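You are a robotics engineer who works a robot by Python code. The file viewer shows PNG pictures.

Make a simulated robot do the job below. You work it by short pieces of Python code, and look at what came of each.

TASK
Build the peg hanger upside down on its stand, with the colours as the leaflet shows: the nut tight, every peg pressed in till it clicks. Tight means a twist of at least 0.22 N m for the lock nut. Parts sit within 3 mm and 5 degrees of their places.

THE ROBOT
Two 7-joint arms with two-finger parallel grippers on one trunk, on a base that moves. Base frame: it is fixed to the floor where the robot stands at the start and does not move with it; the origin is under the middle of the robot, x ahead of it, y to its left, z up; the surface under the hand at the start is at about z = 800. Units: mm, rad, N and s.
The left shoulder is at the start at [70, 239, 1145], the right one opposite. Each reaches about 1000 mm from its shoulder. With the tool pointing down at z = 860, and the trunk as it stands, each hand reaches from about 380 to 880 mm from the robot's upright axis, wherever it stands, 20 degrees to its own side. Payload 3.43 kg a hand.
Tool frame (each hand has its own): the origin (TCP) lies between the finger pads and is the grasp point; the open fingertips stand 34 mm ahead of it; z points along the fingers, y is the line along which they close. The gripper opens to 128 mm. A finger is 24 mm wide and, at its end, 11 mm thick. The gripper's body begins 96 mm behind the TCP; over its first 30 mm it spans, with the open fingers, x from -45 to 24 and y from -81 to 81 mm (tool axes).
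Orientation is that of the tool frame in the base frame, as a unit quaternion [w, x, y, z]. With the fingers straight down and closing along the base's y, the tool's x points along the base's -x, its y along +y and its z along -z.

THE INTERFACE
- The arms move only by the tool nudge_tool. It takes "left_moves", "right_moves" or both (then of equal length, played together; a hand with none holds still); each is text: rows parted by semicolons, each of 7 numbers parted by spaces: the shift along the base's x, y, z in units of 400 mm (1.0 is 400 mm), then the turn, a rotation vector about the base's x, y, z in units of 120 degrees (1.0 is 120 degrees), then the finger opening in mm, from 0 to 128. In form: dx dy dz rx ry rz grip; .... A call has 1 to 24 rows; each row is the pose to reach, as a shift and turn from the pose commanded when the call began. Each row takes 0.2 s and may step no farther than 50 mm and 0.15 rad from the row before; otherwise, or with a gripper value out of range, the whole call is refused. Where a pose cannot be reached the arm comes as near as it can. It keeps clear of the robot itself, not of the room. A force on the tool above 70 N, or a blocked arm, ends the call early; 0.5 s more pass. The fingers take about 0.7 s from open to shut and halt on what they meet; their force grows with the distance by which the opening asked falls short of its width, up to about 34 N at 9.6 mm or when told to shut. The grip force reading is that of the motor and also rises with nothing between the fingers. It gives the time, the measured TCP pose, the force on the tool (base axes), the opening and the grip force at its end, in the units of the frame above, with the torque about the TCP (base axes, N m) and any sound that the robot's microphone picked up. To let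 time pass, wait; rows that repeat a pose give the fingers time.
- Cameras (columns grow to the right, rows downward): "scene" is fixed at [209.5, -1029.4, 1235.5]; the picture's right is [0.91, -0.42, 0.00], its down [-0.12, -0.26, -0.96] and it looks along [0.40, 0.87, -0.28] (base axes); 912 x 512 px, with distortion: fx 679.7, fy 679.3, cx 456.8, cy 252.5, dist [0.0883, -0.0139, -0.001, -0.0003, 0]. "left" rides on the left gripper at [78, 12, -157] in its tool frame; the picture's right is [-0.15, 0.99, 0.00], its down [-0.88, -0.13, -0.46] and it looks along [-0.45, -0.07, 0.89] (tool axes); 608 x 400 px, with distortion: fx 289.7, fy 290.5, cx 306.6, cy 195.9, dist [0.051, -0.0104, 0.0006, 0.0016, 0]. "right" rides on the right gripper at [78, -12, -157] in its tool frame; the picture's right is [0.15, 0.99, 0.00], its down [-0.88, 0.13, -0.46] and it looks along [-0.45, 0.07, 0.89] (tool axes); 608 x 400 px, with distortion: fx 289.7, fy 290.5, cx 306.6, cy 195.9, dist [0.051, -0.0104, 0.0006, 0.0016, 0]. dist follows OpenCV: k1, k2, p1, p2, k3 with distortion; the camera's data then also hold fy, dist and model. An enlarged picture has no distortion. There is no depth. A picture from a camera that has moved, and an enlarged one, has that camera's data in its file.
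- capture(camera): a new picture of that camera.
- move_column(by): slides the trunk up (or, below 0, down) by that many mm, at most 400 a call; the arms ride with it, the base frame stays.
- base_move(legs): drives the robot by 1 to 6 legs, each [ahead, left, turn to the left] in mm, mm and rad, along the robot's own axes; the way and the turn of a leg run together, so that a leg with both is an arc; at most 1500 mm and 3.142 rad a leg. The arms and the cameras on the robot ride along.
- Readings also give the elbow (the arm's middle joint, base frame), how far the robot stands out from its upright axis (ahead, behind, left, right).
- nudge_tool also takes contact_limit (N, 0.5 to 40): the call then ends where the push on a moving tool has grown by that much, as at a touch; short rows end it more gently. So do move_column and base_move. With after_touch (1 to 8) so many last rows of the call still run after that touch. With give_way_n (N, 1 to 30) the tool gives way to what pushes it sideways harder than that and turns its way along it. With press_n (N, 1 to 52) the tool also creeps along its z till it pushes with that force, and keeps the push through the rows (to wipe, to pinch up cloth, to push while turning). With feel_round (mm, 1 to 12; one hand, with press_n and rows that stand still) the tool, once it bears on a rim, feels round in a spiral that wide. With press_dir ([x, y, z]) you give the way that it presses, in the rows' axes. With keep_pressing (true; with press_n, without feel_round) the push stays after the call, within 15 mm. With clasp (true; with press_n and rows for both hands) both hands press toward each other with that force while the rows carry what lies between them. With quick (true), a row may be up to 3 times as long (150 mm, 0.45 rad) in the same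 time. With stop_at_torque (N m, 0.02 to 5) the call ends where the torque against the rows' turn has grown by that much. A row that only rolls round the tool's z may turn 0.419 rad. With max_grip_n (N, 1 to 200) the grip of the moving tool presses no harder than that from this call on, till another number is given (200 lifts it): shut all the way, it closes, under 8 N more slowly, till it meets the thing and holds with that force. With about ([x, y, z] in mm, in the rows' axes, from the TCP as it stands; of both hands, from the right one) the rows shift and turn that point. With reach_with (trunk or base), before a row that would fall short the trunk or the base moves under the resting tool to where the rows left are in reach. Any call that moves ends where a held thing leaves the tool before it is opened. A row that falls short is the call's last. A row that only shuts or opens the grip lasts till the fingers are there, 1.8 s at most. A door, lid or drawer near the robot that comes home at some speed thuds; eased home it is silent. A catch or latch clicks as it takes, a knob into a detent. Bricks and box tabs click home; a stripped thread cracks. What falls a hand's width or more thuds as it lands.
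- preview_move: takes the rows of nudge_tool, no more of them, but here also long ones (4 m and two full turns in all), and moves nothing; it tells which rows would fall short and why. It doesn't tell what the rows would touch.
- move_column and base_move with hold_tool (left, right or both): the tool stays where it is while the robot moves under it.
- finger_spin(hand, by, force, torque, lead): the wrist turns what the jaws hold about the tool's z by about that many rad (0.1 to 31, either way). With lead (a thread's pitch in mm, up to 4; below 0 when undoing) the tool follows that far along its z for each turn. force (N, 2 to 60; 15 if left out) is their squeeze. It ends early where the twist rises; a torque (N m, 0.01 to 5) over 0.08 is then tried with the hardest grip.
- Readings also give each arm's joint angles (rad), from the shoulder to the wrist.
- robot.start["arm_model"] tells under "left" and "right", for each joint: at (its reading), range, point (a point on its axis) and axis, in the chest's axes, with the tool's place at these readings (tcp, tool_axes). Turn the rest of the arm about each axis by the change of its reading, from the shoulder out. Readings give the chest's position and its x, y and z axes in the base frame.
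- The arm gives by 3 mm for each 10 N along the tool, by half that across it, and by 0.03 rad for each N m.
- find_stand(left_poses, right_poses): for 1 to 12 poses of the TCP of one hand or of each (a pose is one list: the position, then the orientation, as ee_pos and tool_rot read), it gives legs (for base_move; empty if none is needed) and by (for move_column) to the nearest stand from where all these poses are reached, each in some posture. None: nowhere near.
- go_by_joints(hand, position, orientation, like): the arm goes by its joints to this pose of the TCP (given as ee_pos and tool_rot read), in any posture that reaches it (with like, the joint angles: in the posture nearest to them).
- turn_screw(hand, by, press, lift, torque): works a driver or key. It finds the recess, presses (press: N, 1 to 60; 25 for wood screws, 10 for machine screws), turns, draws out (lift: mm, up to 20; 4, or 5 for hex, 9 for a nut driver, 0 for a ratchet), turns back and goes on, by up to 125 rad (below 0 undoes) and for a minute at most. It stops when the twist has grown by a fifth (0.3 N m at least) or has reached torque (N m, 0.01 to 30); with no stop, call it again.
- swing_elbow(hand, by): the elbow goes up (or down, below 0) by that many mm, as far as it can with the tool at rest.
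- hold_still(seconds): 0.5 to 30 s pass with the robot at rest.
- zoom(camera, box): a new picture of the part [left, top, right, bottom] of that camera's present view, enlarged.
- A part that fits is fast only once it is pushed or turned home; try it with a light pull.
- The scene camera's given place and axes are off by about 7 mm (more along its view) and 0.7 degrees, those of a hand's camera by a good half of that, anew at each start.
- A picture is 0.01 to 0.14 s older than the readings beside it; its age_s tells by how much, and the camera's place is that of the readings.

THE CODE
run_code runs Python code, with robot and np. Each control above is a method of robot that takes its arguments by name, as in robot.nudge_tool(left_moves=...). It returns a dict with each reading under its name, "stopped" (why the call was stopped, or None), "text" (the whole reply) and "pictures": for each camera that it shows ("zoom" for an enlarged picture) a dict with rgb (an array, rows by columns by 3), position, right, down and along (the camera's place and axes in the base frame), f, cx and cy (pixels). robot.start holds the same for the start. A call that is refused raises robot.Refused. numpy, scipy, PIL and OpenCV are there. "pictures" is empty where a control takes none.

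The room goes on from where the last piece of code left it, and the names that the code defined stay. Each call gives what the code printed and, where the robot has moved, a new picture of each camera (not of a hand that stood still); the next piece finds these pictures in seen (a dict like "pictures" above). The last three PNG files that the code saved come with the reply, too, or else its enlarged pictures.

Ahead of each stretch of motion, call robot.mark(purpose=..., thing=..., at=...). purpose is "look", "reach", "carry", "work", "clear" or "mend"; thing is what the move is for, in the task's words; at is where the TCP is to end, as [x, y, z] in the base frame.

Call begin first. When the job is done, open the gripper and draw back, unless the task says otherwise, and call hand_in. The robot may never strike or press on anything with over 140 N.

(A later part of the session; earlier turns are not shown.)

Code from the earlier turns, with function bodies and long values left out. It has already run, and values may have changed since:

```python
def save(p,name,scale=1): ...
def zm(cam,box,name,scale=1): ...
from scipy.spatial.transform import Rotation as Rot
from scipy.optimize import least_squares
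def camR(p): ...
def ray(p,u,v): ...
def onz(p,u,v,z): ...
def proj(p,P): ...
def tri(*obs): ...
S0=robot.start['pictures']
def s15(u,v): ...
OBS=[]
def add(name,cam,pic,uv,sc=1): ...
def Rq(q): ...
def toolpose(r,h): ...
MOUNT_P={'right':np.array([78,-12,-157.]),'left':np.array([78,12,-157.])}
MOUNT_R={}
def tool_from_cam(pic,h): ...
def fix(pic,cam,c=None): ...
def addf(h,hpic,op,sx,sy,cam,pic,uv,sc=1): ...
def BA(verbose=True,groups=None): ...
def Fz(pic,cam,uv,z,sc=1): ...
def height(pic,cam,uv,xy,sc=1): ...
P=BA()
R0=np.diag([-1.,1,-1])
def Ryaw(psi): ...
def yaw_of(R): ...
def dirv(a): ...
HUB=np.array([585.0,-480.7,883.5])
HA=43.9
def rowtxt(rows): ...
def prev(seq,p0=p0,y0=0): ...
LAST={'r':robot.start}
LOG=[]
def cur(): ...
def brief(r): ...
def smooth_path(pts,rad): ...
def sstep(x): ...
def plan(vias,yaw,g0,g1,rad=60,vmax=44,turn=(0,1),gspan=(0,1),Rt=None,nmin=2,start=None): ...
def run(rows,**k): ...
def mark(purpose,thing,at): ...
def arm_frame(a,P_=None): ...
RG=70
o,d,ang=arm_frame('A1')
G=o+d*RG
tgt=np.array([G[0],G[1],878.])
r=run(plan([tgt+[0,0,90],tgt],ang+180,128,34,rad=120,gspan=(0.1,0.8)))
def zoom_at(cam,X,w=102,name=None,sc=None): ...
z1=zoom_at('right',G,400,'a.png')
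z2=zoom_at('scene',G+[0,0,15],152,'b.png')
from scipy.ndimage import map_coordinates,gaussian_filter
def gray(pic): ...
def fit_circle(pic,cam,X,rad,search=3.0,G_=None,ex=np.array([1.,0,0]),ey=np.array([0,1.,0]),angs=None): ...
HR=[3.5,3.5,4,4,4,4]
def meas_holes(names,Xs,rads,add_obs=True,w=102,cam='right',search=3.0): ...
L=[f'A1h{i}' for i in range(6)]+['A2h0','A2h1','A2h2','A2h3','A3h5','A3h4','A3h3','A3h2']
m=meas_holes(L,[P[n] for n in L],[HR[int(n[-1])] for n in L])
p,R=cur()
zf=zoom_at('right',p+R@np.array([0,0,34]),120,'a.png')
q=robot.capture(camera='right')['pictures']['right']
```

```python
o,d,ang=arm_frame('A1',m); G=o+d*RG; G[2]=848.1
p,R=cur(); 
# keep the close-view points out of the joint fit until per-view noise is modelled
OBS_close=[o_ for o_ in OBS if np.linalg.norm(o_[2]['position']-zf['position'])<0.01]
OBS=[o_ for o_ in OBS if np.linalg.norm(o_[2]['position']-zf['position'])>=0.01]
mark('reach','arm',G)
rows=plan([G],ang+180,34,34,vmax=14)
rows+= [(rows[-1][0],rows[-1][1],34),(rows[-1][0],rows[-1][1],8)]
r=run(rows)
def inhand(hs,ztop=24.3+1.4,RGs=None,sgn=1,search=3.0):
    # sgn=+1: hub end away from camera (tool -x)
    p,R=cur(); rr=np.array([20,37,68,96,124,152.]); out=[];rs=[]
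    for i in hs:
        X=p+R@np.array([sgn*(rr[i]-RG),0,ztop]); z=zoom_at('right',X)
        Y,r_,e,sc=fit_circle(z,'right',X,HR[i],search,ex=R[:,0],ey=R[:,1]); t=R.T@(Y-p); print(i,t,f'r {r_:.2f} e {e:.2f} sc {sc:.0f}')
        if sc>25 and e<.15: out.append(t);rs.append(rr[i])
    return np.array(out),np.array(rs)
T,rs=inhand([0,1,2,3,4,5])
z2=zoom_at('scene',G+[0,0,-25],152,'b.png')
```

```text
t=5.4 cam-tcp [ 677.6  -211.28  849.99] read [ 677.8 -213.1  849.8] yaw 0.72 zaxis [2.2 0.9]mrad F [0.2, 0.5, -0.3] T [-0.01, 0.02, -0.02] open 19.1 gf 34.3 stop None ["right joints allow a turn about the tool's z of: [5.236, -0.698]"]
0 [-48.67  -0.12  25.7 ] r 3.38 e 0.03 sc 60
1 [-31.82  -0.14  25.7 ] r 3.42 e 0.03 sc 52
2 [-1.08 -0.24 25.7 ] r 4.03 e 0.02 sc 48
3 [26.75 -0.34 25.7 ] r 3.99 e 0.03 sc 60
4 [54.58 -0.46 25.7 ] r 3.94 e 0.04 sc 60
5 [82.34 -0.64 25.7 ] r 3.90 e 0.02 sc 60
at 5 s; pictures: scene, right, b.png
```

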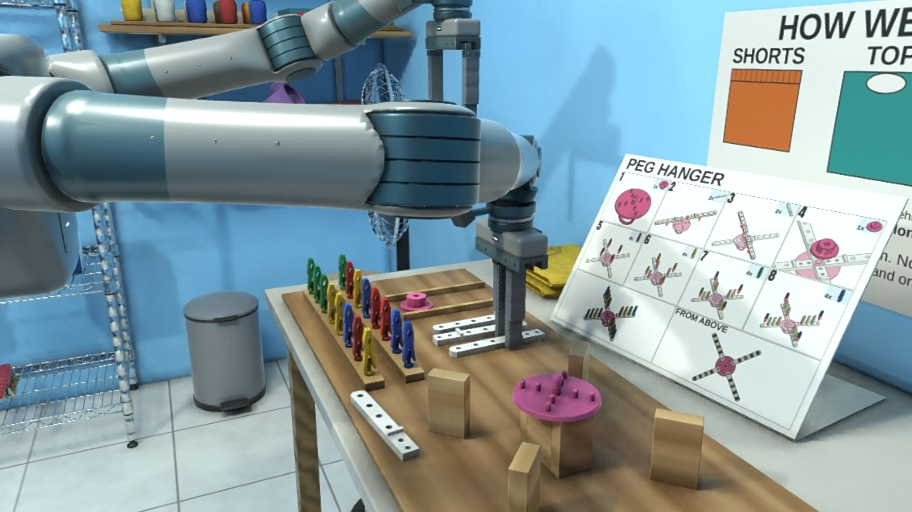

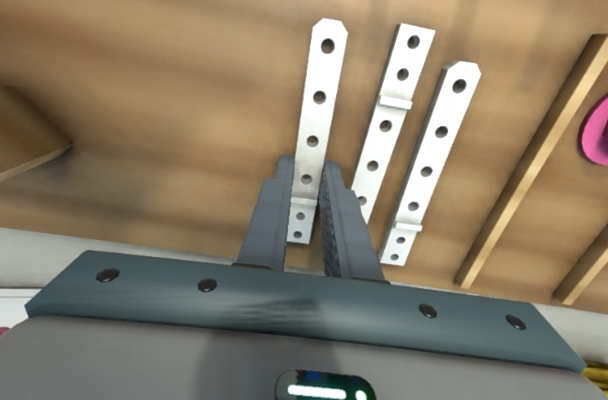

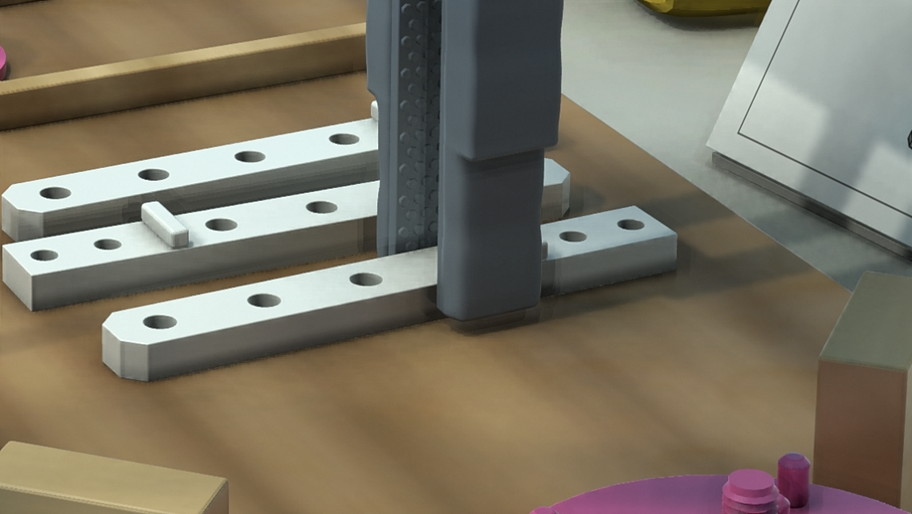

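```python
RR=np.array([20,37,68,96,124,152.])
def arm_pose_tool(T,rs,sgn):
    p,R=cur(); C=R.T@(fix(LAST['r']['pictures']['right'],'right')['position']-p)
    D=T-C; D/=np.linalg.norm(D,axis=1)[:,None]
    def model(x,r_):
        d=sgn*np.array([np.cos(x[3])*np.cos(x[4]),np.sin(x[3])*np.cos(x[4]),np.sin(x[4])]); return x[:3]+np.outer(np.atleast_1d(r_)-RG,d),d
    def res(x):
        Q=model(x,rs)[0]-C; return np.r_[(Q-(Q*D).sum(1)[:,None]*D).ravel(),x[4]*1.0]
    s=least_squares(res,[0,0,26,0,0]); print('in hand: grip pt',s.x[:3],'yaw',np.degrees(s.x[3]).round(2),'pitch',np.degrees(s.x[4]).round(2),'res',np.abs(s.fun).max().round(3))
    return s.x[:3],model(s.x,0)[1]
g_t,d_t=arm_pose_tool(T,rs,1)
def arm_target(a,yaw,g_t,hub=None,dz=0):
    hub=HUB if hub is None else hub
    return hub+RG*dirv(a)+[0,0,10+dz]-Ryaw(yaw)@g_t
a=HA+90; tg=arm_target(a,a-180,g_t,dz=15); print(tg)
p,R=cur()
mark('carry','arm',tg-[0,0,15])
r=run(plan([[p[0],p[1],975],[tg[0],tg[1],975],tg],a-180,8,8,rad=70,turn=(0.12,0.9)))
T,rs=inhand([0,1,2,3,4,5],ztop=g_t[2]); g_t,d_t=arm_pose_tool(T,rs,1)
z1=zoom_at('right',HUB+[0,0,8],170,'a.png')
z2=zoom_at('scene',HUB+[-15,10,8],152,'b.png')
```

```text
in hand: grip pt [ 0.36 -0.19 27.02] yaw -0.23 pitch -0.05 res 0.048
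[ 536.85 -430.39  935.52]
t=8.2 cam-tcp [ 538.48 -431.07  933.32] read [ 537.4 -431.8  934.3] yaw -46.08 zaxis [-0.4  1.2]mrad F [0.3, -0.6, 0.6] T [0.0, -0.03, 0.0] open 19.0 gf 33.9 stop None ["right joints allow a turn about the tool's z of: [4.538, -1.222]"]
0 [-49.6   -0.05  27.02] r 3.41 e 0.04 sc 59
1 [-32.69  -0.11  27.02] r 3.45 e 0.05 sc 51
2 [-1.64 -0.14 27.02] r 4.07 e 0.05 sc 48
3 [26.39 -0.29 27.02] r 4.04 e 0.02 sc 60
4 [54.36 -0.36 27.02] r 3.98 e 0.07 sc 60
5 [82.45 -0.51 27.02] r 4.03 e 0.03 sc 60
in hand: grip pt [ 0.44 -0.22 26.82] yaw -0.2 pitch -0.13 res 0.051
at 8 s; pictures: scene, right, a.png, b.png
```

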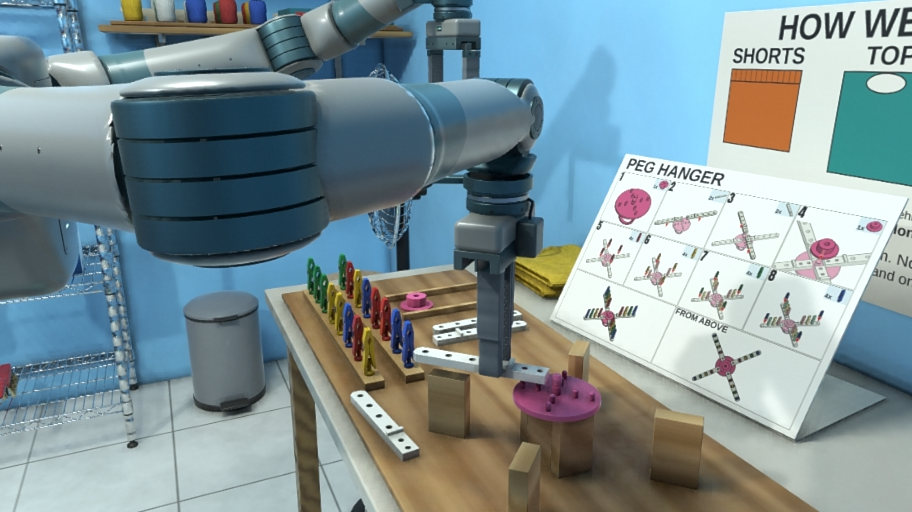

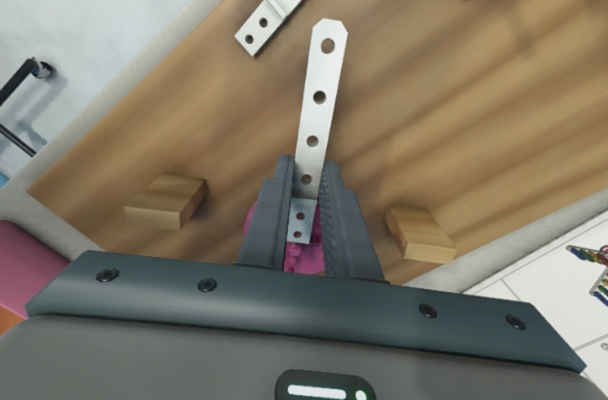

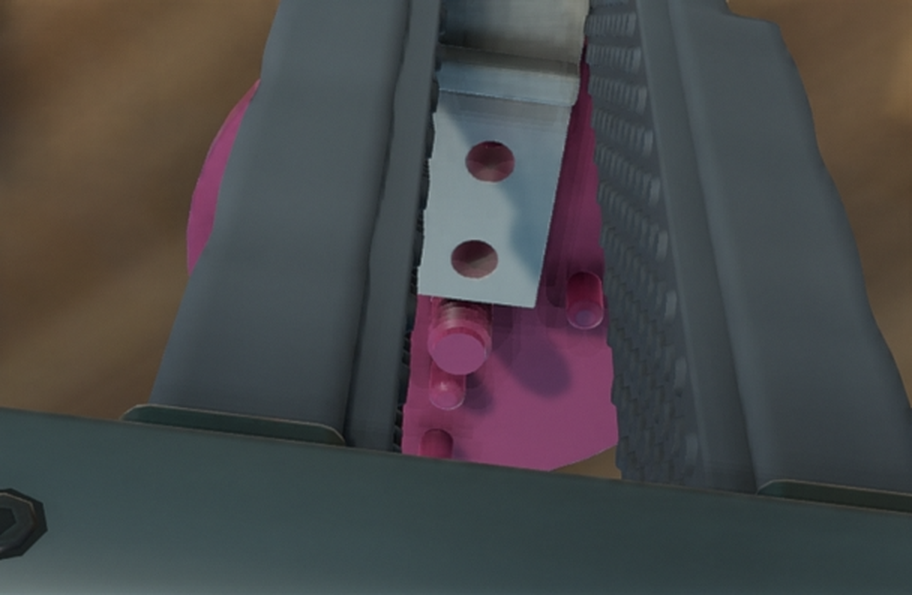

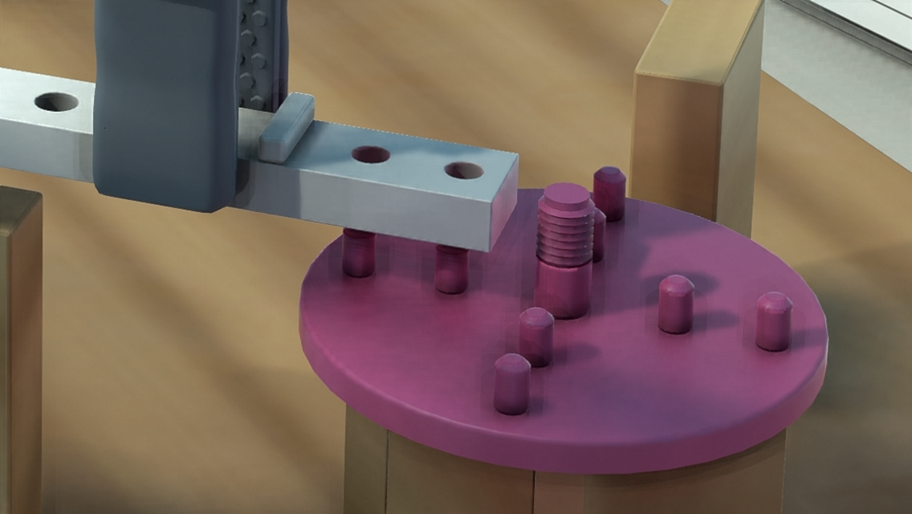

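```python
def pin(a,r_): return HUB+r_*dirv(HA+a)+[0,0,9.2]
STUD=np.array([HUB[0],HUB[1],906.1])
def localize(hand_obs,scene_obs,rot=False,prior=1.5):
    # hand_obs: (pic,(u,v) native px,world point); scene_obs: (pic,(u,v),tool point). Returns true tool position
    p,R=cur()
    def res(x):
        r=[]
        for pic,uv,X in hand_obs:
            o,d=ray(fix(pic,'right'),*uv); q=np.array(X)-(o+x[:3]); r+=list((q-d*(q@d))/0.15)
        for pic,uv,t in scene_obs:
            o,d=ray(fix(pic,'scene'),*uv); q=p+x[:3]+R@t-o; r+=list((q-d*(q@d))/0.15)
        return np.r_[r,x/prior]
    s=least_squares(res,np.zeros(3)); print('offset',s.x,'res',(np.linalg.norm(s.fun[:-3].reshape(-1,3),axis=1)*.15).round(2)); return p+s.x
hp=lambda i: g_t+d_t*(RR[i]-RG)
ho=[(z1,s15(460,354),STUD),(z1,s15(447,392),pin(-90,20)),(z1,s15(585,317),pin(0,20))]
so=[(z2,(464,170.5),hp(0)),(z2,(371,154),hp(1)),(z2,(56,101),hp(3))]
localize(ho,[]);localize([],so)
pt=localize(ho,so); p,R=cur()
for i in (0,1): print(pt+R@hp(i),pin(90,RR[i]))
for nm,X in [('stud',STUD),('NW0',pin(90,20)),('SE1',pin(-90,37)),('SE0',pin(-90,20)),('SW1',pin(180,37)),('NE1',pin(0,37))]: print(nm,proj(fix(z2,'scene'),X))
```

```text
offset [-1.28 -0.34  2.25] res [0.31 0.66 0.35]
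offset [ 0.1  -0.12  0.15] res [0.13 0.09 0.09]
offset [-0.41 -1.08  0.73] res [0.26 0.75 0.36 0.21 0.03 0.04]
[ 572.41 -467.85  907.06] [ 571.13 -466.29  892.7 ]
[ 560.57 -455.65  907.12] [ 559.34 -454.04  892.7 ]
stud [[565.9 191.1]]
NW0 [[451.21 241.44]]
SE1 [[775.05 297.28]]
SE0 [[676.58 280.3 ]]
SW1 [[511.71 359.26]]
NE1 [[609.4 170.8]]
at 8 s; pictures: none, as the robot has not moved
```

```python
def rows_list(ds,g,rv=(0,0,0)): return [(np.array(d,float),np.array(rv,float),g) for d in ds]
dx,dy=-1.27,1.6
mark('carry','arm',pt+[dx,dy,-13.6])
rv=(0,0,np.radians(-0.2))
r=run(rows_list([[dx,dy,-1.5],[dx,dy,-4],[dx,dy,-8],[dx,dy,-12],[dx,dy,-15],[dx,dy,-17]],8,rv),contact_limit=8)
z2=zoom_at('scene',HUB+[-15,10,8],152,'b.png')
z3=zoom_at('scene',HUB+[-60,60,8],200,'c.png')
```

```text
t=10.2 cam-tcp [ 537.89 -428.95  920.74] read [ 534.8 -428.6  922.3] yaw -45.97 zaxis [ 1.6 -0.7]mrad F [0.0, 0.8, 1.2] T [-0.02, -0.04, 0.02] open 19.0 gf 33.8 stop stopped in row 6 (right hand): the force on the tool changed by as much as was asked; the commanded pose now lies on the row's line, as far along as the tool got ["right joints allow a turn about the tool's z of: [4.538, -1.396]", "stopped in row 6 (right hand): the force on the tool changed by as much as was asked; the commanded pose now lies on the row's line, as far along as the tool got"]
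at 10 s; pictures: scene, right, b.png, c.png
```

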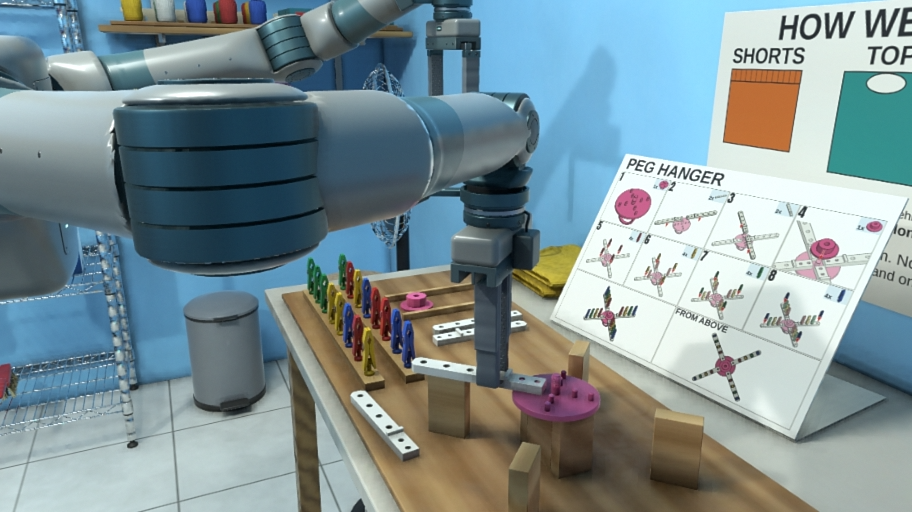

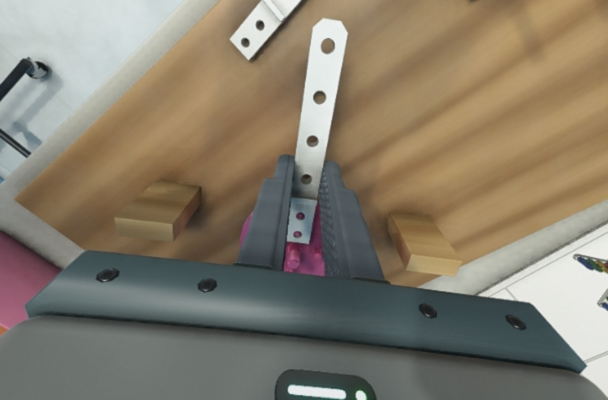

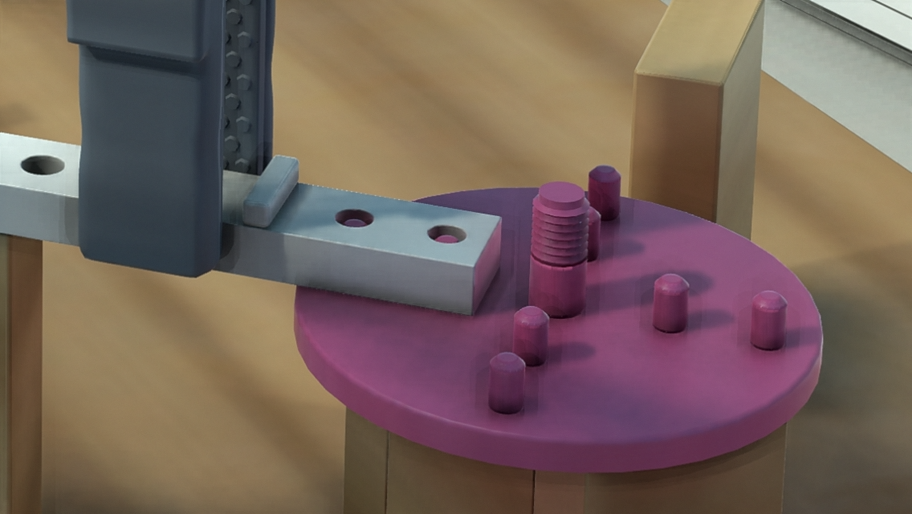

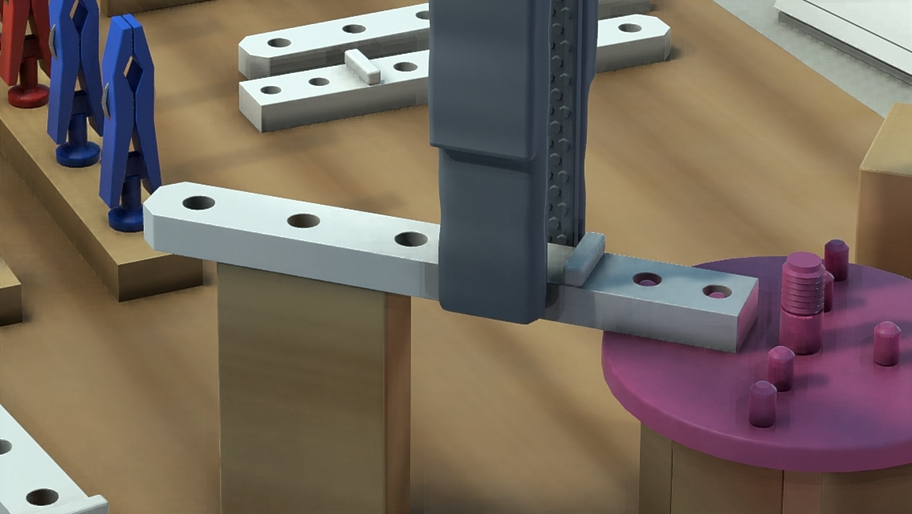

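```python
def release_and(vias,yaw,g_rel,g1,**k):
    rows=[(np.zeros(3),np.zeros(3),g_rel)]
    return rows+plan(vias,yaw,g_rel,g1,**k)
o,d,ang=arm_frame('A2'); G=o+d*RG; p,R=cur()
mark('clear','arm',p+[0,0,30])
run([(np.zeros(3),np.zeros(3),27)])
p,R=cur()
mark('reach','arm',[G[0],G[1],848])
tg=np.array([G[0],G[1],868.])
r=run(plan([[p[0],p[1],975],[tg[0],tg[1],960],tg],ang,27,27,rad=70,turn=(0.12,0.85)))
L=['A2h0','A2h1','A2h2','A2h3','A2h4','A2h5']
m=meas_holes(L,[P[n] for n in L],[HR[int(n[-1])] for n in L],add_obs=False)
z2=zoom_at('scene',HUB+[-15,10,8],152,'b.png')
```

```text
t=10.8 cam-tcp [ 535.42 -429.26  920.96] read [ 533.9 -429.7  920.9] yaw -45.92 zaxis [1.5 0.8]mrad F [-0.7, -0.8, 0.6] T [-0.01, 0.03, 0.02] open 27.4 gf 0.2 stop None ["right joints allow a turn about the tool's z of: [4.538, -1.396]"]
t=13.8 cam-tcp [ 637.5  -168.16  867.25] read [ 637.8 -168.2  868.4] yaw -1.88 zaxis [-1.6 -3.2]mrad F [-0.1, -0.3, 0.1] T [-0.01, -0.02, 0.01] open 27.4 gf 0.1 stop None ["right joints allow a turn about the tool's z of: [5.061, -0.873]"]
A2h0 [ 586.22 -165.76  822.31] d [-0.63  0.73] r 3.37 e 0.03 sc 60
A2h1 [ 603.11 -166.28  822.32] d [-0.63  0.88] r 3.40 e 0.02 sc 60
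A2h2 [ 634.02 -167.27  822.31] d [-0.73  0.87] r 4.03 e 0.03 sc 60
A2h3 [ 661.85 -168.11  822.31] d [-0.77  0.89] r 4.02 e 0.03 sc 60
A2h4 [ 689.79 -169.02  822.31] d [-0.75  0.95] r 4.00 e 0.03 sc 55
A2h5 [ 717.68 -169.89  822.31] d [-0.85  0.94] r 3.97 e 0.04 sc 50
at 14 s; pictures: scene, right, b.png
```

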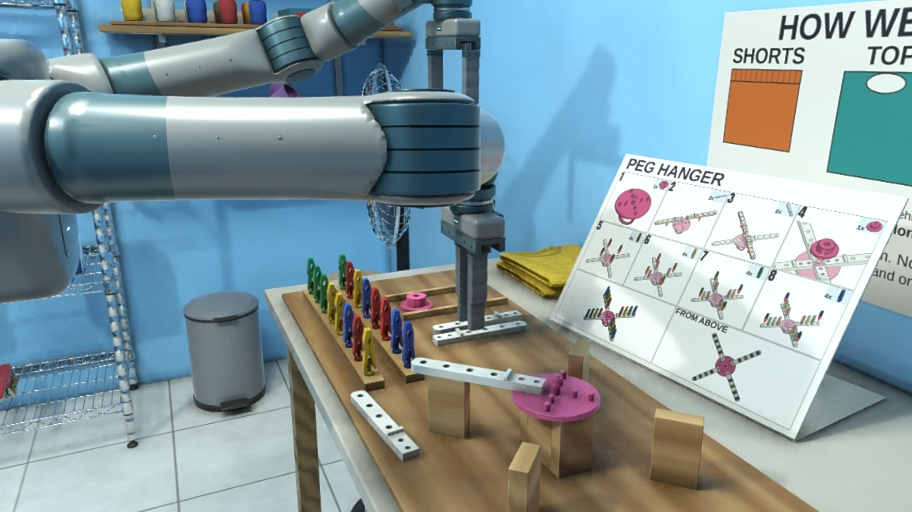

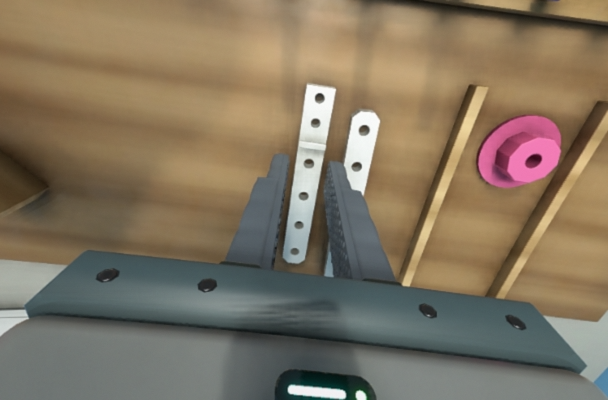

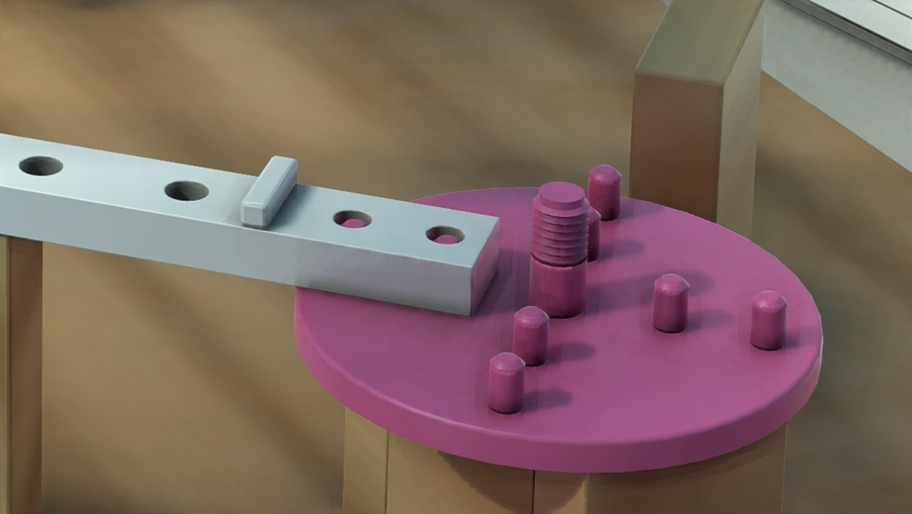

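```python
def repose(pic,p,R):
    q=dict(pic); q['position']=p+R@MOUNT_P['right']; q['right'],q['down'],q['along']=(R@MOUNT_R['right']).T; return q
pc,Rc=tool_from_cam(LAST['r']['pictures']['right'],'right'); pr,Rr=toolpose(LAST['r'],'right')
EST={'p':(pc+pr)/2,'R':Rot.from_matrix([Rc,Rr]).mean().as_matrix(),'v':np.ones(3)*0.4,'vr':2.0}
m={k:EST['p']+EST['R']@Rc.T@(v-pc) for k,v in m.items()}
def cur(): return EST['p'].copy(),EST['R'].copy()
def update(r,dp=None,rv=None,q=None,qr=None):
    LAST['r']=r
    pic=r['pictures'].get('right') if r.get('pictures') else None
    if pic is None: pic=robot.capture(camera='right')['pictures']['right']; r['pictures']=dict(r.get('pictures') or {},right=pic)
    pc,Rc=tool_from_cam(pic,'right'); pr,Rr=toolpose(r,'right'); pm=(pc+pr)/2; Rm=Rot.from_matrix([Rc,Rr]).mean()
    pp=EST['p']+dp; Rp=Rot.from_rotvec(rv)*Rot.from_matrix(EST['R']); v=EST['v']+q; vr=EST['vr']+qr
    inn=pm-pp; v=np.where(np.abs(inn)>3*np.sqrt(v+0.4),v+inn**2,v)
    K=v/(v+0.4); EST['p']=pp+K*inn; EST['v']=v*(1-K)
    ir=(Rm*Rp.inv()).as_rotvec()
    if np.linalg.norm(ir)>0.015: vr+=1e3
    Kr=vr/(vr+2.0); EST['R']=(Rot.from_rotvec(Kr*ir)*Rp).as_matrix(); EST['vr']=vr*(1-Kr)
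    p,R=cur(); LOG.append((r['t'],pc,Rc,pr,Rr))
    extra=[l for l in r['text'].split('\n') if not l.startswith(('left_','right_','t:','trunk travel','robot x','stands out','chest ','right joints allow','stopped in'))]
    print(f"t={r['t']} est {p} innov {inn} {(ir*1e3).round(1)} yaw {yaw_of(R):.2f} z {(R[:2,2]*1000).round(1)} F {r['right_force']} T {r['right_wrist_torque']} open {r['right_opening']} gf {r['right_finger_force']} stop {(r['stopped'] or '')[:90]}",extra)
    return r
def run(rows,**k):
    r=robot.nudge_tool(right_moves=rowtxt(rows),**k); dp,rv,_=rows[-1]; L=np.linalg.norm(dp)
    q=np.ones(3)*(0.02+min(L,300)/300*0.4); qr=0.1+min(L,300)/300*2
    if r['stopped'] or 'press_n' in k: q=q+np.array([0.1,0.1,100]); qr+=1
    return update(r,np.array(dp),np.array(rv),q,qr)
def zoom_at(cam,X,w=102,name=None,sc=None):
    base=S0['scene'] if cam=='scene' else repose(S0['right'],*cur())
    u,v=proj(fix(base,cam),X)[0]; W,H=(912,512) if cam=='scene' else (608,400); h=w*H/W
    l=min(max(u-w/2,0),W-w); t=min(max(v-h/2,0),H-h)
    z=robot.zoom(camera=cam,box=[int(round(l)),int(round(t)),int(round(l+w)),int(round(t+h))])['pictures']['zoom']
    if cam=='right': z=repose(z,*cur())
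    if name: save(z,name,sc or (1 if cam=='scene' else 1.5))
    return z
def arm_pose_tool(T,rs,sgn):
    p,R=cur(); C=R.T@(fix(repose(S0['right'],p,R),'right')['position']-p)
    D=T-C; D/=np.linalg.norm(D,axis=1)[:,None]
    def model(x,r_):
        d=sgn*np.array([np.cos(x[3])*np.cos(x[4]),np.sin(x[3])*np.cos(x[4]),np.sin(x[4])]); return x[:3]+np.outer(np.atleast_1d(r_)-RG,d),d
    def res(x):
        Q=model(x,rs)[0]-C; return np.r_[(Q-(Q*D).sum(1)[:,None]*D).ravel(),x[4]*3.0]
    s=least_squares(res,[0,0,26,0,0]); print('arm in tool frame: grip pt',s.x[:3],'yaw',np.degrees(s.x[3]).round(2),'pitch',np.degrees(s.x[4]).round(2),'res',np.abs(s.fun).max().round(3))
    return s.x[:3],model(s.x,0)[1]
def inhand(hs,ztop,sgn=1,search=3.0,x0=0,y0=0,quiet=True):
    p,R=cur(); out=[];rs=[]
    for i in hs:
        X=p+R@np.array([x0+sgn*(RR[i]-RG),y0,ztop]); z=zoom_at('right',X)
        Y,r_,e,sc=fit_circle(z,'right',X,HR[i],search,ex=R[:,0],ey=R[:,1]); t=R.T@(Y-p)
        if sc>25 and e<.15: out.append(t);rs.append(RR[i])
        elif True: print('bad hole',i,t,f'r {r_:.2f} e {e:.2f} sc {sc:.0f}')
    return arm_pose_tool(np.array(out),np.array(rs),sgn)
def grip_arm(sgn,op):
    p,R=cur(); g,d=inhand(range(6),p[2]-822.3,sgn)
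    G=p+R@g+[0,0,26.2]; dw=R@d*(-sgn); psi=np.degrees(np.arctan2(dw[1],dw[0]))
    mark('reach','arm',G); rows=plan([G],psi,op,op,vmax=10)
    rows+=[(rows[-1][0],rows[-1][1],8)]
    r=run(rows); return inhand(range(6),26.2,sgn)
g_t,d_t=grip_arm(-1,27)
```

```text
arm in tool frame: grip pt [ 1.13  0.99 45.81] yaw -0.07 pitch 0.13 res 0.026
t=15.0 est [ 636.05 -167.57  849.01] innov [-0.79 -0.4   1.53] [ 1.1 -1.6 -2. ] yaw -1.96 z [0.8 0.6] F [0.2, -0.1, 0.6] T [-0.01, -0.07, -0.02] open 19.4 gf 34.0 stop  []
arm in tool frame: grip pt [-0.67 -0.15 26.74] yaw -0.19 pitch -0.16 res 0.034
at 15 s; pictures: scene, right, 117_zoom.png, 118_zoom.png, 119_zoom.png
```

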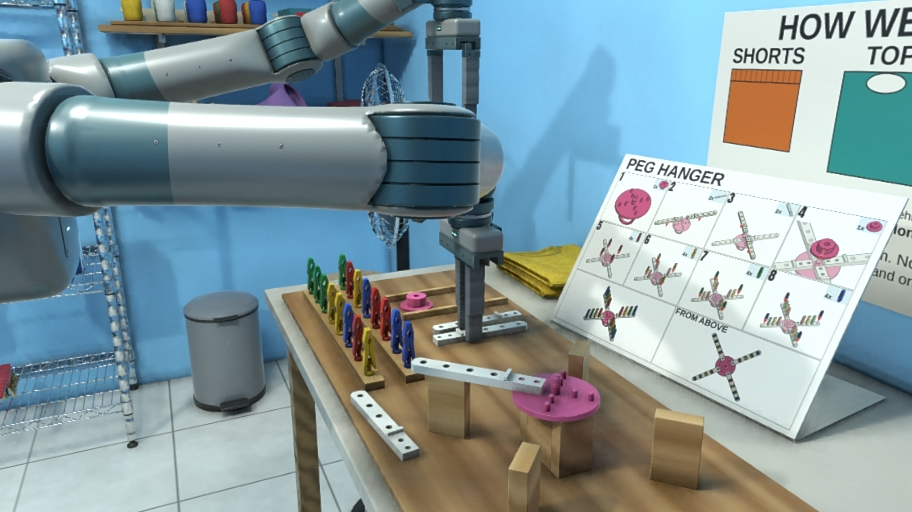

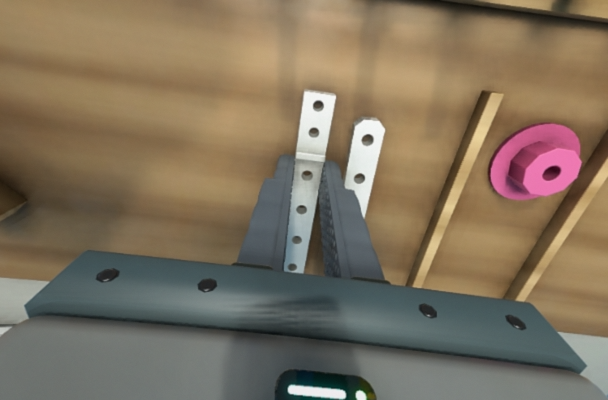

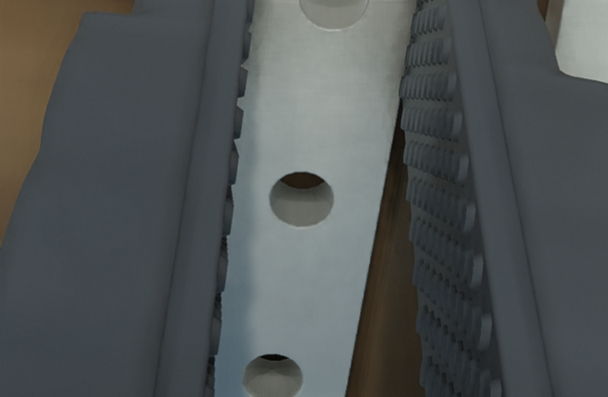

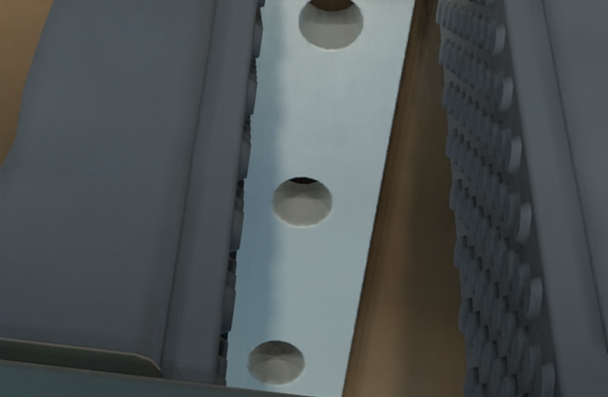

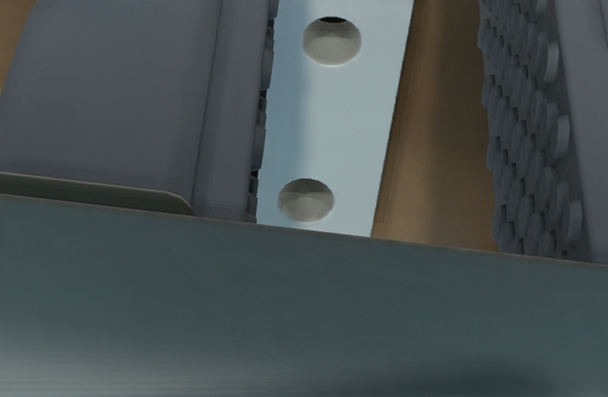

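```python
HUB=np.array([584.25,-480.25,883.5]); STUD=np.array([HUB[0],HUB[1],906.1])
def carry_arm(a,psi):
    global g_t,d_t
    psi=psi+0.2
    tg=arm_target(a,psi,g_t,dz=13); p,R=cur()
    mark('carry','arm',tg-[0,0,13])
    return run(plan([[p[0],p[1],985],[tg[0],tg[1],985],tg],psi,8,8,rad=70,turn=(0.12,0.88)))
r=carry_arm(HA-90,HA-90)
g_t,d_t=inhand(range(6),g_t[2],-1)
z1=zoom_at('right',HUB+[5,-5,12],150,'a.png')
z2=zoom_at('scene',HUB+[15,-10,8],152,'b.png')
```

```text
t=18.3 est [ 632.57 -530.41  932.31] innov [ 0.24 -0.5  -1.52] [-1.   1.7  2.5] yaw -45.81 z [-1.1 -0.6] F [0.5, -0.1, -0.4] T [0.04, -0.03, 0.0] open 19.4 gf 34.3 stop  []
arm in tool frame: grip pt [-0.71 -0.16 26.84] yaw -0.15 pitch -0.11 res 0.075
at 18 s; pictures: scene, right, a.png, b.png
```

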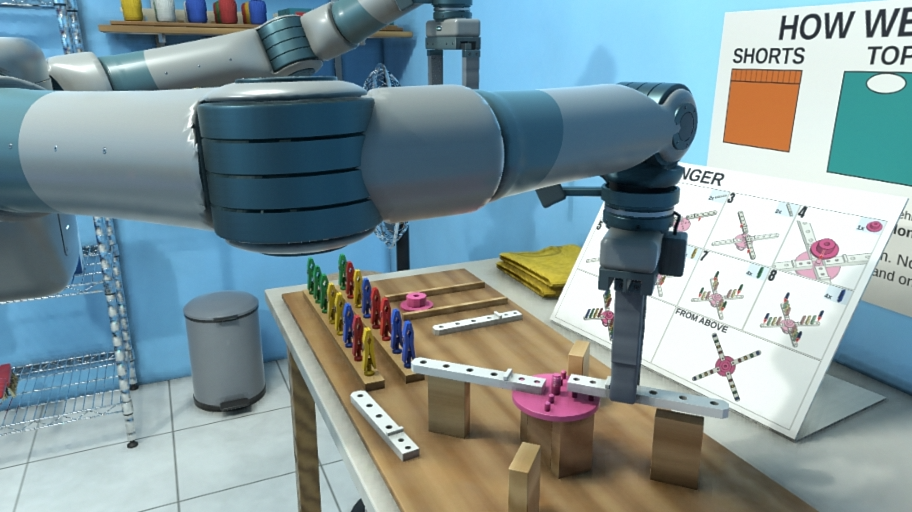

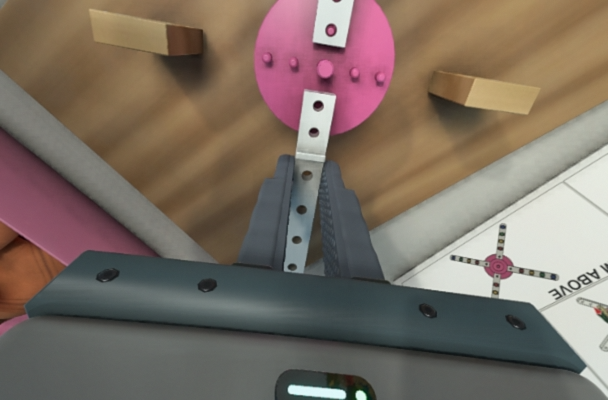

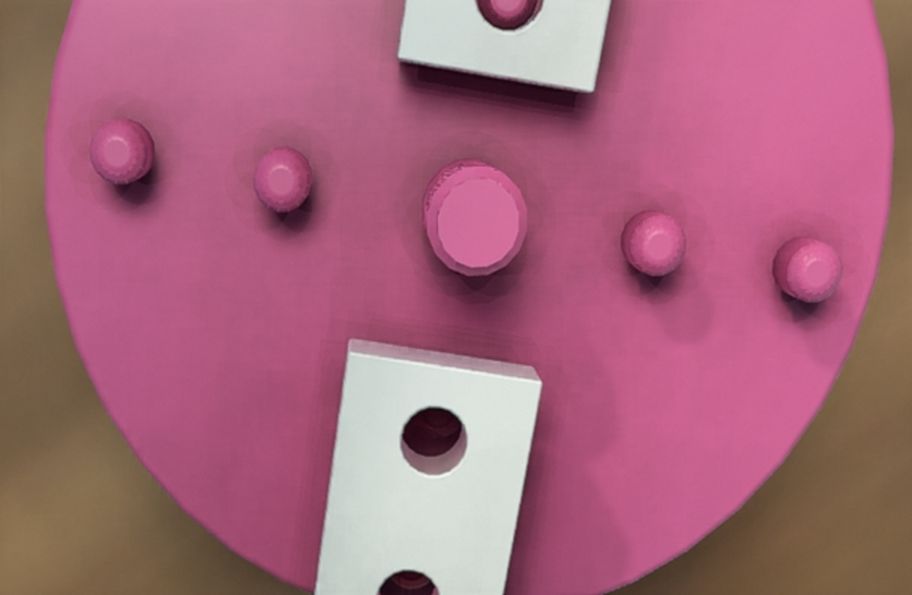

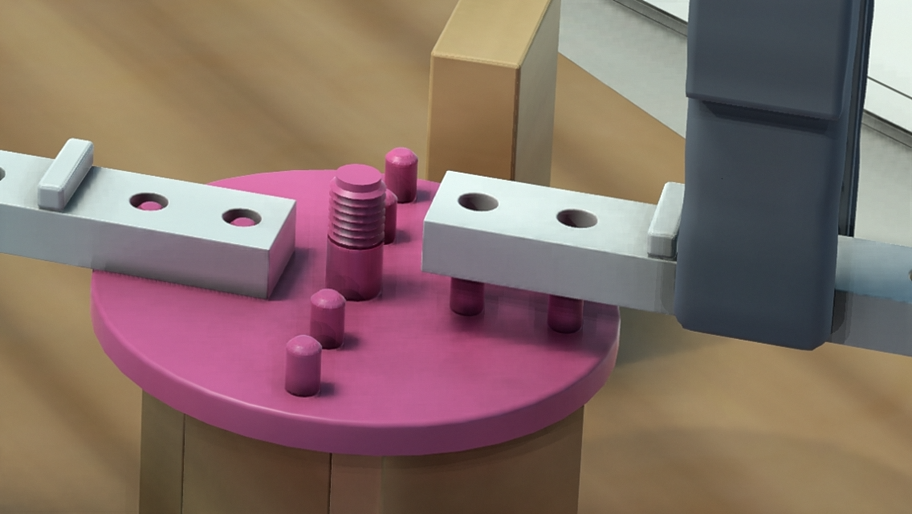

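```python
def fit_hub(obs):
    # obs: (pic,(u,v),angle,r,z above hub top)
    def res(x):
        r=[]
        for pic,uv,a,r_,h in obs:
            o,d=ray(fix(pic,'right'),*uv); q=x[:3]+r_*dirv(x[3]+a)+[0,0,h]-o; r+=list((q-d*(q@d))/0.1)
        return np.r_[r,(x[2]-883.5)/0.8,(x[3]-HA)/1.0]
    s=least_squares(res,np.r_[HUB,HA]); print('hub',s.x,'res',(np.linalg.norm(s.fun[:-2].reshape(-1,3),axis=1)*.1).round(2)); return s.x[:3],s.x[3]
hub,ha=fit_hub([(z1,s15(117,152),180,37,9.2),(z1,s15(281,181),180,20,9.2),(z1,s15(657,243),0,20,9.2),(z1,s15(812,270),0,37,9.2),(z1,s15(478,229),0,0,22.5)])
def arm_corr(hub,ha,a):
    p,R=cur(); dw=R@d_t; da=((ha+a)-np.degrees(np.arctan2(dw[1],dw[0]))+180)%360-180
    Rz=Rot.from_euler('z',da,degrees=True).as_matrix()
    mid=p+Rz@R@(g_t+d_t*(28.5-RG)); dd=hub+28.5*dirv(ha+a)+[0,0,10]-mid; print('corr',dd,da); return dd,da
dd,da=arm_corr(hub,ha,-90)
def seat_arm(dd,da):
    p,R=cur(); mark('carry','arm',p+dd); h=-dd[2]
    zs=[1.0,3.0,h*0.55,h-2.5,h+0.5,h+3.5]
    return run(rows_list([[dd[0],dd[1],-z] for z in zs],8,(0,0,np.radians(da))),contact_limit=8)
if np.linalg.norm(dd[:2])<3:
    r=seat_arm(dd,da)
    z2=zoom_at('scene',HUB+[15,-10,8],152,'b.png')
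    z1=zoom_at('right',HUB+[15,-15,12],150,'a.png')
```

```text
hub [ 583.84 -479.67  882.72   43.99] res [0.19 0.05 0.18 0.19 0.54]
corr [ -0.46   1.01 -12.84] -0.345461940283883
t=20.3 est [ 631.95 -529.37  920.87] innov [-0.33  0.05  4.92] [ 0.9 -4.8 -1.3] yaw -46.20 z [ 1.6 -0.1] F [2.7, -0.5, 1.7] T [-0.07, -0.15, 0.02] open 19.4 gf 34.0 stop stopped in row 6 (right hand): the force on the tool changed by as much as was asked; the  []
at 20 s; pictures: scene, right, b.png, a.png
```

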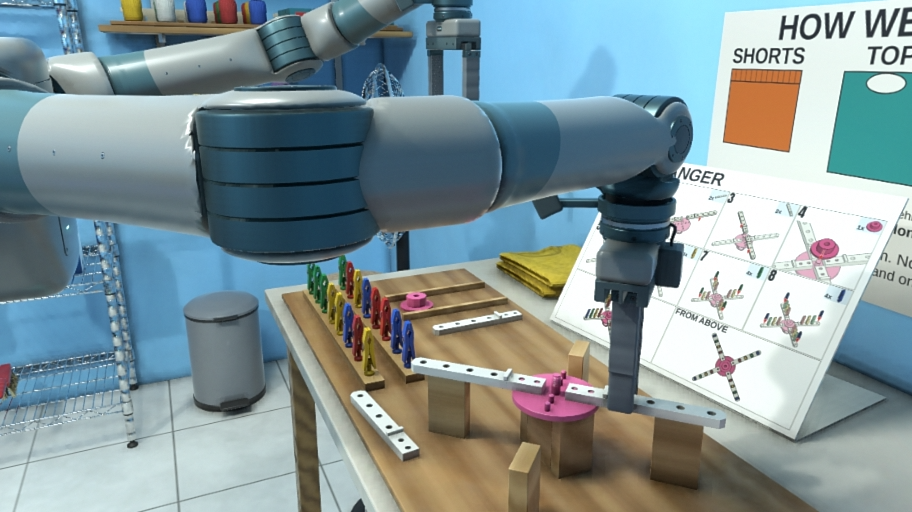

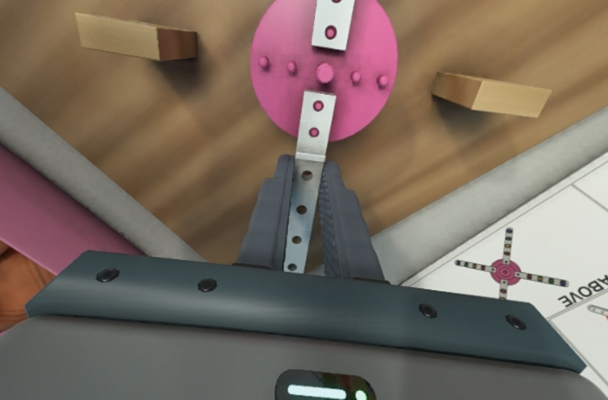

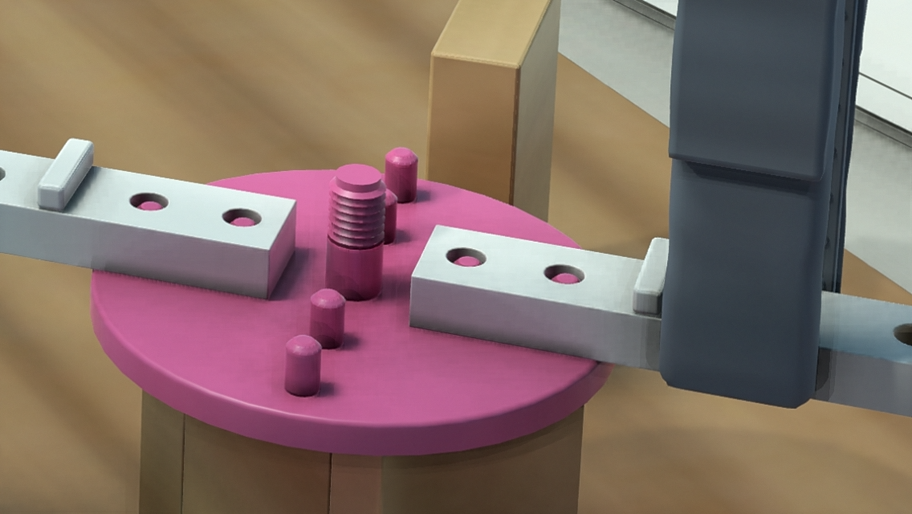

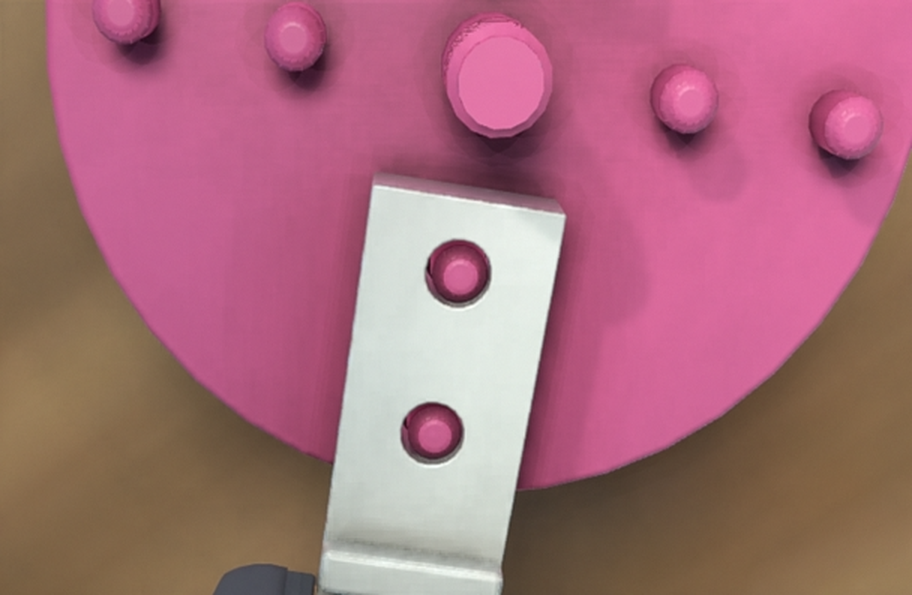

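```python
p,R=cur()
mark('clear','arm',p+[0,0,30])
run([(np.zeros(3),np.zeros(3),28)])
RG=34
o,d,ang=arm_frame('A0'); G=o+d*RG; p,R=cur(); print(G,ang)
mark('reach','arm',[G[0],G[1],848])
tg=np.array([G[0],G[1],935.])
r=run(plan([[p[0],p[1],985],[tg[0],tg[1],985],tg],ang-180,28,28,rad=60,turn=(0.12,0.85)))
p,R=cur(); g,d=inhand(range(6),p[2]-822.3,1)
def mount_pts(a,hub=None,ha=None): return [(HUB if hub is None else hub)+RR[i]*dirv((HA if ha is None else ha)+a)+[0,0,10] for i in range(6)]
m=meas_holes(['NW3','NW4','NW5'],mount_pts(90)[3:],[4,4,4],add_obs=False)
print([R.T@(v-p) for v in m.values()])
z1=zoom_at('right',p+[0,0,-60],300,'a.png')
```

```text
t=20.9 est [ 631.58 -529.01  920.47] innov [-1.06  1.04 -0.78] [ 1.6 -1.8 -2.2] yaw -46.25 z [2.3 0.5] F [0.0, 0.1, 0.3] T [-0.01, 0.0, -0.01] open 28.3 gf 0.1 stop  []
[ 439.41 -404.09  822.31] 95.39622530946981
t=23.4 est [ 438.46 -405.56  935.19] innov [-1.76 -2.72  0.33] [2.  2.3 2.7] yaw -84.52 z [-1.3  1.1] F [0.0, 0.0, -0.2] T [0.02, 0.01, 0.02] open 28.3 gf 0.0 stop  []
bad hole 5 [115.03   0.98 112.89] r 4.00 e 0.24 sc 0
arm in tool frame: grip pt [  2.41   1.99 113.3 ] yaw 0.13 pitch 0.42 res 0.029
NW3 [ 518.65 -410.23  893.5 ] d [0.97 0.84] r 4.06 e 0.03 sc 60
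NW4 [ 498.99 -389.98  893.5 ] d [0.72 0.92] r 4.05 e 0.02 sc 60
NW5 [ 479.41 -369.81  893.5 ] d [0.55 0.92] r 4.05 e 0.02 sc 60
[array([-12.37,  79.43,  41.58]), array([ 9.67, 61.79, 41.63]), array([31.62, 44.22, 41.68])]
at 23 s; pictures: scene, right, a.png
```

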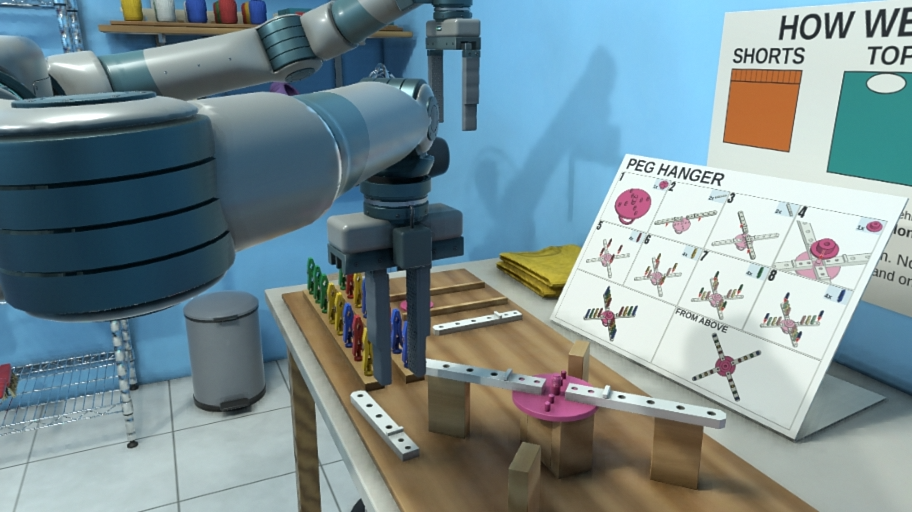

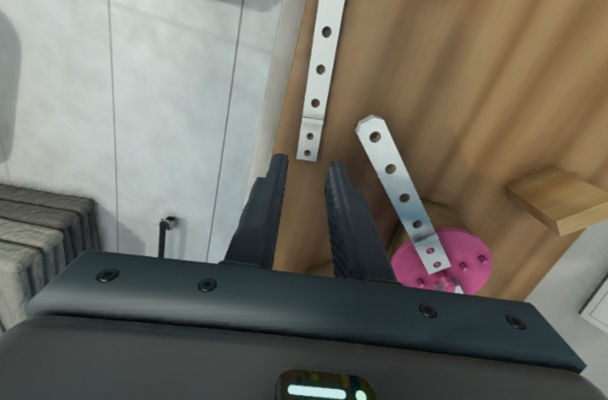

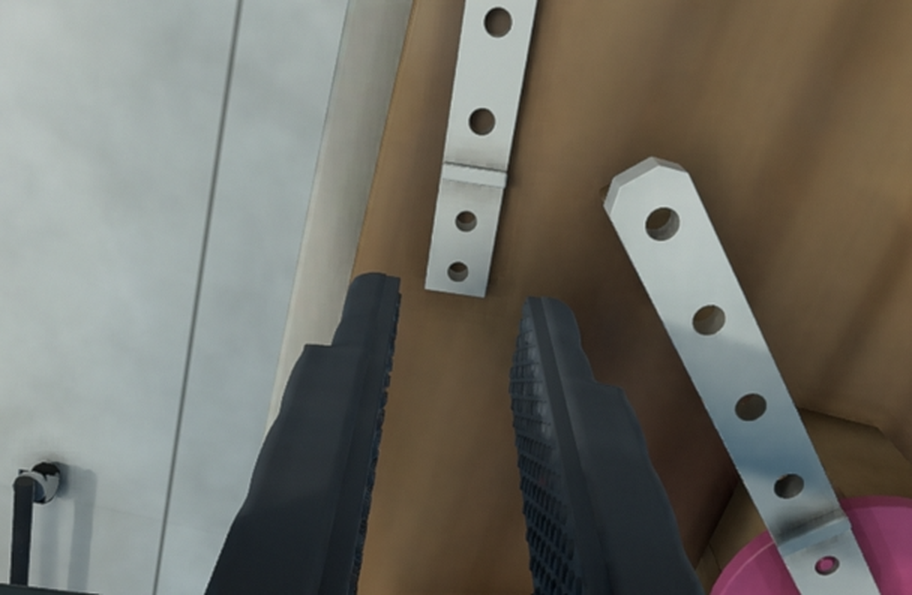

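```python
p,R=cur(); G=p+R@g+[0,0,26.2]; dw=-R@d; psi=np.degrees(np.arctan2(dw[1],dw[0]))
mark('reach','arm',G); rows=plan([[G[0],G[1],p[2]-20],G],psi,28,28,vmax=24,rad=15)
rows+=[(rows[-1][0],rows[-1][1],28),(rows[-1][0],rows[-1][1],8)]
r=run(rows); g_t,d_t=inhand(range(5),26.2,1)
z2=zoom_at('scene',G+[0,0,-15],152,'b.png')
```

```text
t=25.6 est [ 440.45 -402.67  848.23] innov [0.82 0.38 0.31] [ 2.7  0.6 -4.7] yaw -84.78 z [-0.3  1.3] F [-0.5, 0.1, -0.6] T [0.0, -0.01, 0.0] open 19.4 gf 33.7 stop  []
bad hole 0 [-10.6   -0.54  26.2 ] r 3.38 e 0.20 sc 17
bad hole 1 [ 5.46 -0.66 26.2 ] r 3.32 e 0.21 sc 19
arm in tool frame: grip pt [-1.19 -0.12 25.64] yaw -0.56 pitch 0.68 res 0.036
at 26 s; pictures: scene, right, b.png
```

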